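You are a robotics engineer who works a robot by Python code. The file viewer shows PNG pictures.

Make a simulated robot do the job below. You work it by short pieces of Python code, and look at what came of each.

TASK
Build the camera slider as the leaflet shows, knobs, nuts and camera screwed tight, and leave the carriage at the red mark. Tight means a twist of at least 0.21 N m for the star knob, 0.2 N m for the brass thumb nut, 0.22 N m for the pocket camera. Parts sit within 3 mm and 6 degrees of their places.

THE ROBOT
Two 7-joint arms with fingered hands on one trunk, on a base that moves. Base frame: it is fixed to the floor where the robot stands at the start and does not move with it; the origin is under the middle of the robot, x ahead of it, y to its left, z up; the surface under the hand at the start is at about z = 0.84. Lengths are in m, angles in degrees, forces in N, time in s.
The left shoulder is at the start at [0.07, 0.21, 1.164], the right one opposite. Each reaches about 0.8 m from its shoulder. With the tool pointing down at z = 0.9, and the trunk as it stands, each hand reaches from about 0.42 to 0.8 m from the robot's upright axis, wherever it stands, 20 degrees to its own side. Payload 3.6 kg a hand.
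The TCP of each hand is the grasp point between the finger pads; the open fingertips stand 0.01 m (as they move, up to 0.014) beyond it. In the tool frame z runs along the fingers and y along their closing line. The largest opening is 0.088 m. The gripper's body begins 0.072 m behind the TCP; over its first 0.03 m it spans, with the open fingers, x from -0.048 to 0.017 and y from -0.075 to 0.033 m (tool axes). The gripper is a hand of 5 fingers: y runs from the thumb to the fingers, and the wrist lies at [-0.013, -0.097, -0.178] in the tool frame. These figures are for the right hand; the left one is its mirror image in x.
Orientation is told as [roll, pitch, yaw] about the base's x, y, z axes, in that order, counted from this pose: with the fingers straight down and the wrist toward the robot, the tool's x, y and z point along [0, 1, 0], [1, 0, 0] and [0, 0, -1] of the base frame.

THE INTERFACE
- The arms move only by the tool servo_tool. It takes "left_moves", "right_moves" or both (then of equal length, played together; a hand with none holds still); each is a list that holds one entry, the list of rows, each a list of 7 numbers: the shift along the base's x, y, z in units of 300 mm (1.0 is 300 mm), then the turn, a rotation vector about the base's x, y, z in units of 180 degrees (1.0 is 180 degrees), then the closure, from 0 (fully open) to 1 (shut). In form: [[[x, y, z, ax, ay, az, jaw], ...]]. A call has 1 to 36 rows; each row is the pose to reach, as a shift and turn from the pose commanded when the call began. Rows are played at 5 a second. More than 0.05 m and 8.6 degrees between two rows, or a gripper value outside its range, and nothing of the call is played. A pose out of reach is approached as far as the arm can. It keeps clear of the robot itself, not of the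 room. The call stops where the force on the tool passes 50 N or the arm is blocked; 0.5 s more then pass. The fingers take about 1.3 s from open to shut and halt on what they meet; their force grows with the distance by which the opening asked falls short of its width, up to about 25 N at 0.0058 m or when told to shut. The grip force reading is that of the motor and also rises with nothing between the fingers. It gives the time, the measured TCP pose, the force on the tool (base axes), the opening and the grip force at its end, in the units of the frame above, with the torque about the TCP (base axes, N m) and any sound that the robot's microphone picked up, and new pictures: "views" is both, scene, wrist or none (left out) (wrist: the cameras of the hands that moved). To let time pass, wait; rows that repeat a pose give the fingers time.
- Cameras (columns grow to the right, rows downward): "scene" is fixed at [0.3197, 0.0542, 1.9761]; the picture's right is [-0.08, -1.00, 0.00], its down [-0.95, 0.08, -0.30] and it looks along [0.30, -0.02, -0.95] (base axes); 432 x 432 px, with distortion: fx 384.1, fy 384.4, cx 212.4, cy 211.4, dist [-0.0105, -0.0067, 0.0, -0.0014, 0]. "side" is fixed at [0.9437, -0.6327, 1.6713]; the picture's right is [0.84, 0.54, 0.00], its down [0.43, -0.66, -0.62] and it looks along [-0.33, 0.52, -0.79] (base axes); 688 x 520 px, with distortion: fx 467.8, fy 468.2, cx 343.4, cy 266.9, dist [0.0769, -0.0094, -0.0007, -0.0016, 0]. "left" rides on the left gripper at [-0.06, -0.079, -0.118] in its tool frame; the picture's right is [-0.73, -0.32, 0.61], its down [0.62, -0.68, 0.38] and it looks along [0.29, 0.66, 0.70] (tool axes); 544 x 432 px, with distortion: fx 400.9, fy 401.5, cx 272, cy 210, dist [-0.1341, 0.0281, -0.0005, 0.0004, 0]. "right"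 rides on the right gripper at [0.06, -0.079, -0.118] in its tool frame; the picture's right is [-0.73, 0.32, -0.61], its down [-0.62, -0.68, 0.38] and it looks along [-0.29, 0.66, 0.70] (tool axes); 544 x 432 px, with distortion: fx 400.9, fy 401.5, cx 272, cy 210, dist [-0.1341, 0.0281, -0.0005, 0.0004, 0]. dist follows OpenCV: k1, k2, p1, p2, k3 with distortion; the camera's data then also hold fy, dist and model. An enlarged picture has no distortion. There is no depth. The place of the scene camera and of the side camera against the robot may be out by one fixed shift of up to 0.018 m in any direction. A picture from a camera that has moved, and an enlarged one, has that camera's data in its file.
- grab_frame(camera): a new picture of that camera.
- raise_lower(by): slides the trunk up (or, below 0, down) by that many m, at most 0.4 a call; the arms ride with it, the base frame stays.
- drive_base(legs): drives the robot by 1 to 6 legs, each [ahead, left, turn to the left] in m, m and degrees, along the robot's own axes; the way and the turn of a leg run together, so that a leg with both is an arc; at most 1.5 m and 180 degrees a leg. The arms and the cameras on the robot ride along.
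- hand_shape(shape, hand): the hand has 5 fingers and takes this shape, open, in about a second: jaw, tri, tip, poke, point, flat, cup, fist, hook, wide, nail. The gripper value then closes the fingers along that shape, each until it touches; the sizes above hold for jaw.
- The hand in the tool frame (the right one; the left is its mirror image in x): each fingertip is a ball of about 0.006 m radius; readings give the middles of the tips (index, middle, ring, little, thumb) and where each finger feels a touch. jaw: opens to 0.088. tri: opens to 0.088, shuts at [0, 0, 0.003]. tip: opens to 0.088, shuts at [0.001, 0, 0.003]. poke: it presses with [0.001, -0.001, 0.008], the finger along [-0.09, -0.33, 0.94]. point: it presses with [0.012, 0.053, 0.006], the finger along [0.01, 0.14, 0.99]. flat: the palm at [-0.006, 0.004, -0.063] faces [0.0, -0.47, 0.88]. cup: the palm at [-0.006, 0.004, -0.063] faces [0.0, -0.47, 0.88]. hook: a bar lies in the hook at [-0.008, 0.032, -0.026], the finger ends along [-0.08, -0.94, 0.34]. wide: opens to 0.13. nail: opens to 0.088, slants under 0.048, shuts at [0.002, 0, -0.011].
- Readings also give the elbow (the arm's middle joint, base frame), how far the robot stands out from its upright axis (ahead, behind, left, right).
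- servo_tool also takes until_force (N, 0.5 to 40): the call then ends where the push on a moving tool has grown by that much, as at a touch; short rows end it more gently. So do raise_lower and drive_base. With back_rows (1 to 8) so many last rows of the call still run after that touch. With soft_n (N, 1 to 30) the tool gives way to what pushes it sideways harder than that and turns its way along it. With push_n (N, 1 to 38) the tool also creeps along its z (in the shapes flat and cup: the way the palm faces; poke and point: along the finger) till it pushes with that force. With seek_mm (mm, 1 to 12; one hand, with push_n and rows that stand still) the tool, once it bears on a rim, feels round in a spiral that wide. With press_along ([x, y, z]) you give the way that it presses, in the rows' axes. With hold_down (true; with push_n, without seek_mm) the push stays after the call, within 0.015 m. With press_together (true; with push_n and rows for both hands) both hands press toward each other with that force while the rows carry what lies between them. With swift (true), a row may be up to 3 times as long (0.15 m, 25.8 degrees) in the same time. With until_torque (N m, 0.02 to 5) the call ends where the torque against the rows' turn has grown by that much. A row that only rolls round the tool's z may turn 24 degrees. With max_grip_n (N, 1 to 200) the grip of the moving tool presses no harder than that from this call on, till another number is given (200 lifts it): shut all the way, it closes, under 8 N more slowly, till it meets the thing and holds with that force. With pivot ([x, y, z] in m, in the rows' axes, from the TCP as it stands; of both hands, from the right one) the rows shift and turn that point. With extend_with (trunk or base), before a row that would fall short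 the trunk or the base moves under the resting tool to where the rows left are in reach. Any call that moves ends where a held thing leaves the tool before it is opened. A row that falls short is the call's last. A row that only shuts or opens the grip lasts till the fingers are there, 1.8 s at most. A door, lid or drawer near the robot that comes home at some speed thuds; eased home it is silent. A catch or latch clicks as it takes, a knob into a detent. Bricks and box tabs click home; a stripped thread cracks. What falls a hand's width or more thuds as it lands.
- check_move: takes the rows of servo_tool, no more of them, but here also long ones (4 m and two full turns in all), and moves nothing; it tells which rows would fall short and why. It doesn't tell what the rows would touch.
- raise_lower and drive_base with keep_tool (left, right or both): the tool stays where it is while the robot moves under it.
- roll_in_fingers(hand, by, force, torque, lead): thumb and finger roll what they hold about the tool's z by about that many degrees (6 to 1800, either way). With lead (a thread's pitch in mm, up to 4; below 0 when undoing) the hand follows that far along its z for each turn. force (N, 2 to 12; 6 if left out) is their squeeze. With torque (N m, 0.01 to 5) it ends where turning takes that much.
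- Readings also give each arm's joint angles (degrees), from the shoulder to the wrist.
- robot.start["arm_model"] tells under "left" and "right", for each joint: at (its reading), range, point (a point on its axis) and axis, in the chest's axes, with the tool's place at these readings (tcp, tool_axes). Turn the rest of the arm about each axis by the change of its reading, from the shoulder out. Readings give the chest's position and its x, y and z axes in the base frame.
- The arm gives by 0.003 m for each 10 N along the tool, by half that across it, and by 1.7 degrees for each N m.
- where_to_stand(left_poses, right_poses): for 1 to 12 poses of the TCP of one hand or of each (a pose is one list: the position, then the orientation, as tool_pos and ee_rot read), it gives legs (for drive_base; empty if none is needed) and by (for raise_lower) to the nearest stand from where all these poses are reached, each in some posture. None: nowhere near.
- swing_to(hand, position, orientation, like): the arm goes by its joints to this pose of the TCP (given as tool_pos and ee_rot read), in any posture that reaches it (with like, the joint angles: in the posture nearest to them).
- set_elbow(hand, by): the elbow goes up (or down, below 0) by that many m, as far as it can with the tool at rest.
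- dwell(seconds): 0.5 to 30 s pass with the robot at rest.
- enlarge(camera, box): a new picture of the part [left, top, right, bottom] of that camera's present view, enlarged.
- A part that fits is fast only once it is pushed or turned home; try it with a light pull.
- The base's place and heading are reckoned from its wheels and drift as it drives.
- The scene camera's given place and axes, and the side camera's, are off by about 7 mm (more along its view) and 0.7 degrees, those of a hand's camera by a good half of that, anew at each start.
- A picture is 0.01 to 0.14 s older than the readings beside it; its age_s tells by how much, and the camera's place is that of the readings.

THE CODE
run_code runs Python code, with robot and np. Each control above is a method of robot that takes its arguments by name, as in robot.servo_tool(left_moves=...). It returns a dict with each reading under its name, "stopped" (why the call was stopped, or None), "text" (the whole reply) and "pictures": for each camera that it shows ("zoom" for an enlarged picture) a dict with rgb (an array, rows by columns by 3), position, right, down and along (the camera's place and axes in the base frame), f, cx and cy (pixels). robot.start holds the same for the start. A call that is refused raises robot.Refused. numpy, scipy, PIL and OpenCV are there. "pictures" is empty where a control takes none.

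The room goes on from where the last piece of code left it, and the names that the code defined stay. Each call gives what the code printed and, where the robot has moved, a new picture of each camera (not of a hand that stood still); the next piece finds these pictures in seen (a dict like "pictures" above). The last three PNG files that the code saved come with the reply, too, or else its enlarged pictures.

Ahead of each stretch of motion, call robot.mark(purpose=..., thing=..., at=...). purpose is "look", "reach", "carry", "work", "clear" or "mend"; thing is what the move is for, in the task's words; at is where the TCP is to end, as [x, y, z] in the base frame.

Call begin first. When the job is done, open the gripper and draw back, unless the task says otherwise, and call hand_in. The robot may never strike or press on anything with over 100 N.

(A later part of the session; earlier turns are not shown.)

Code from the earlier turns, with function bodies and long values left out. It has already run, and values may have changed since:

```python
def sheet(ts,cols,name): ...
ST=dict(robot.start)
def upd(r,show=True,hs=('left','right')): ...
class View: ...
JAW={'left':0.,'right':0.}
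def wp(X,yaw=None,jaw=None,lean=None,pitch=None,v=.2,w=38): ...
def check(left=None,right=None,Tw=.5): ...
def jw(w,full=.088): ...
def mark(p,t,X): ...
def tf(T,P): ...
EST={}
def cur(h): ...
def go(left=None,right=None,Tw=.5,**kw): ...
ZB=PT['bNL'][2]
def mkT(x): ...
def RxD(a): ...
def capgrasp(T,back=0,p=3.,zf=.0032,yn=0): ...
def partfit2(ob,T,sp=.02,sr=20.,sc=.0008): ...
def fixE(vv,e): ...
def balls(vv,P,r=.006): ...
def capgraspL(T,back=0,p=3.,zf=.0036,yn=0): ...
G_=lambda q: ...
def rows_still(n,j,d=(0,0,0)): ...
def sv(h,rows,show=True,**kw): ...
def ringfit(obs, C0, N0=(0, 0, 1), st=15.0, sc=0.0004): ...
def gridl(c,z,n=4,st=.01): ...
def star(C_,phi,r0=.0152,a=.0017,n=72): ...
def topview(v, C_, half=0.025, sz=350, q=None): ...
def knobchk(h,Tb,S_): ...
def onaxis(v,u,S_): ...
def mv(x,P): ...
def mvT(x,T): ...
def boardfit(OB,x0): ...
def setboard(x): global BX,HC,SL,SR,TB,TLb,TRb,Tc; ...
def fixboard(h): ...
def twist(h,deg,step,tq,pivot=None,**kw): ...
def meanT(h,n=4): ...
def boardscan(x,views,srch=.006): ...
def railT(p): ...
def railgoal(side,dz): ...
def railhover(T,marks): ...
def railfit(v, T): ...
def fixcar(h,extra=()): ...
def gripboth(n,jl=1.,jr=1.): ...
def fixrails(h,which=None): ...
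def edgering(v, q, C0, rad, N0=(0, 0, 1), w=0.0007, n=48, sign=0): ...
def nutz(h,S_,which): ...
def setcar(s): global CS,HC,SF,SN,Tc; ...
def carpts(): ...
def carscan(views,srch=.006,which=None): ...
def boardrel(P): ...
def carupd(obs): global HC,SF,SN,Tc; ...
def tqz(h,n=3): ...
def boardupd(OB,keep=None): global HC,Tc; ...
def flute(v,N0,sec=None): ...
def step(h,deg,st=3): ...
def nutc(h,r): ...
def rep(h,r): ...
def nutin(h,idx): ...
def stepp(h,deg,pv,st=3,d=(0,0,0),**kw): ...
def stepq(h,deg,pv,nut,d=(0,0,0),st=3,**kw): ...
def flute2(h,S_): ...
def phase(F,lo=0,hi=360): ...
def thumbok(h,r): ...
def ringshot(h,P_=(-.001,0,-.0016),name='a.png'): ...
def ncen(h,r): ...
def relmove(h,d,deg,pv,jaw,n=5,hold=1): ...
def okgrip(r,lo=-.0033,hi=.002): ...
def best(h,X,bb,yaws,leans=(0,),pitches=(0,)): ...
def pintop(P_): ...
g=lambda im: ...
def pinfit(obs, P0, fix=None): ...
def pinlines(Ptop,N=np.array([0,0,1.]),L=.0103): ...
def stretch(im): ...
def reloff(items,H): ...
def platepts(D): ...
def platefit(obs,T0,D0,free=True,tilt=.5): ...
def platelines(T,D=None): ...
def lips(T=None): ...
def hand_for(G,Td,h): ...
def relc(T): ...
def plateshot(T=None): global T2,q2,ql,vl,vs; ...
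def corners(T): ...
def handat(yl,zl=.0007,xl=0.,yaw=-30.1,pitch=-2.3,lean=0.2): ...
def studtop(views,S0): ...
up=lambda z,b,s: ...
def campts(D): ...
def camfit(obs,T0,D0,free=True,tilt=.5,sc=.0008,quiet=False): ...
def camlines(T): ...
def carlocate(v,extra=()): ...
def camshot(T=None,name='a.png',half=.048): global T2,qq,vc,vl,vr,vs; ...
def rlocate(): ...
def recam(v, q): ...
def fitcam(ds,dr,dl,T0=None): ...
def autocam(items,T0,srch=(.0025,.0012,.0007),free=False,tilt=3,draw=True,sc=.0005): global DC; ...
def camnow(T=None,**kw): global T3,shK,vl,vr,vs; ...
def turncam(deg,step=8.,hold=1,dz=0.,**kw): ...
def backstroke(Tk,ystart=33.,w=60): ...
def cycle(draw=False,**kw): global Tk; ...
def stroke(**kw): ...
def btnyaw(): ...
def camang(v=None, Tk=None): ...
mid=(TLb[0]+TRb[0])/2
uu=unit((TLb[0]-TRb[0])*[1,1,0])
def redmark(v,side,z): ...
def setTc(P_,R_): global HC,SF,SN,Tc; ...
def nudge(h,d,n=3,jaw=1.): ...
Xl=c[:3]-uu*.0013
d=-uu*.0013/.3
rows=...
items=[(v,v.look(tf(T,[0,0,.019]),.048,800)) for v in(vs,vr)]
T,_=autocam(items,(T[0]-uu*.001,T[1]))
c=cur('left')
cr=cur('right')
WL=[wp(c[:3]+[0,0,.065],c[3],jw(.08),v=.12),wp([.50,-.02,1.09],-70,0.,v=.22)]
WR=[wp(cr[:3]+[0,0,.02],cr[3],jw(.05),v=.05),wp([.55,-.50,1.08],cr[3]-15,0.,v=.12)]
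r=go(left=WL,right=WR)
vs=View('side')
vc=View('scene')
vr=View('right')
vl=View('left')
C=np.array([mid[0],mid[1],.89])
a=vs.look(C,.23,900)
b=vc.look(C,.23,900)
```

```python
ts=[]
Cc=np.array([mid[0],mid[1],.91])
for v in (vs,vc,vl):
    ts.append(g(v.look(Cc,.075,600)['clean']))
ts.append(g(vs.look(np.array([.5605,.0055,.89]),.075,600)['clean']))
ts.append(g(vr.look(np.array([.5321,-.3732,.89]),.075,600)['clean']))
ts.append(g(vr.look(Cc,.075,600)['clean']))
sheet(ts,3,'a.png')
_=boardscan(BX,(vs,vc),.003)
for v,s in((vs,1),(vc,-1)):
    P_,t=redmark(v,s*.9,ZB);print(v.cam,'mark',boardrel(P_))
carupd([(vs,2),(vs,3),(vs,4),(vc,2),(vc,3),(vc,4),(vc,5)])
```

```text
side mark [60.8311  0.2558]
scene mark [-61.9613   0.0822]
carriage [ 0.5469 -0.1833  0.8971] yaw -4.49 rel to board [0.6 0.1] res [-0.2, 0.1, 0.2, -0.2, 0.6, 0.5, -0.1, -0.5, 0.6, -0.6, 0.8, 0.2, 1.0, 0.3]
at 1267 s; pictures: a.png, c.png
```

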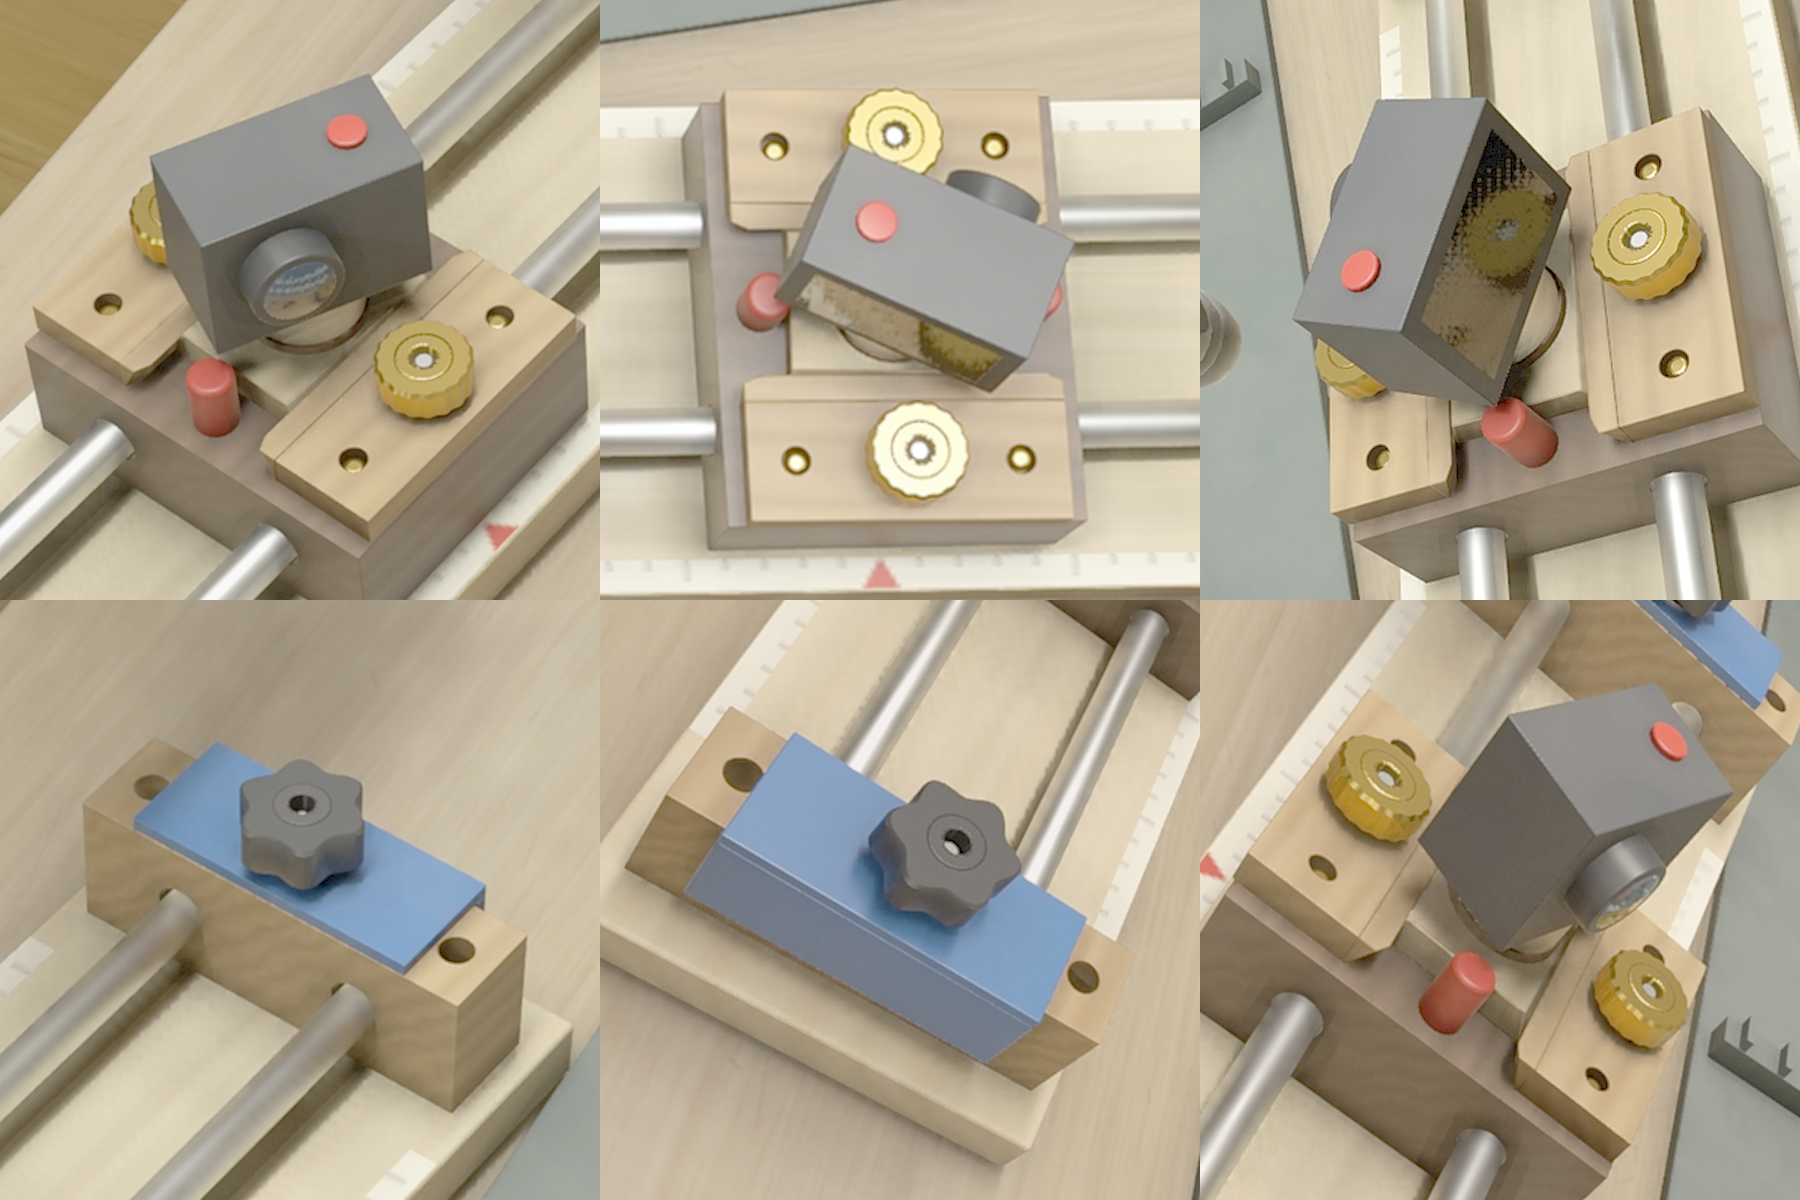

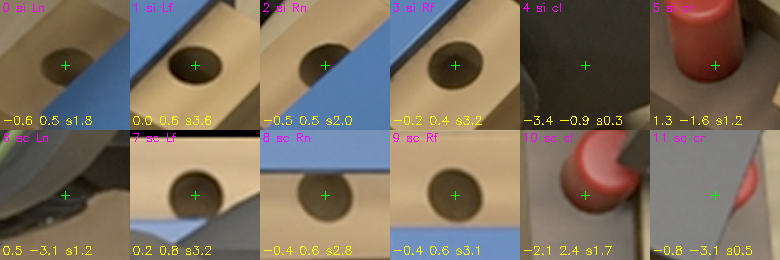

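Request:
hand_in()

```text
Handed in.
```

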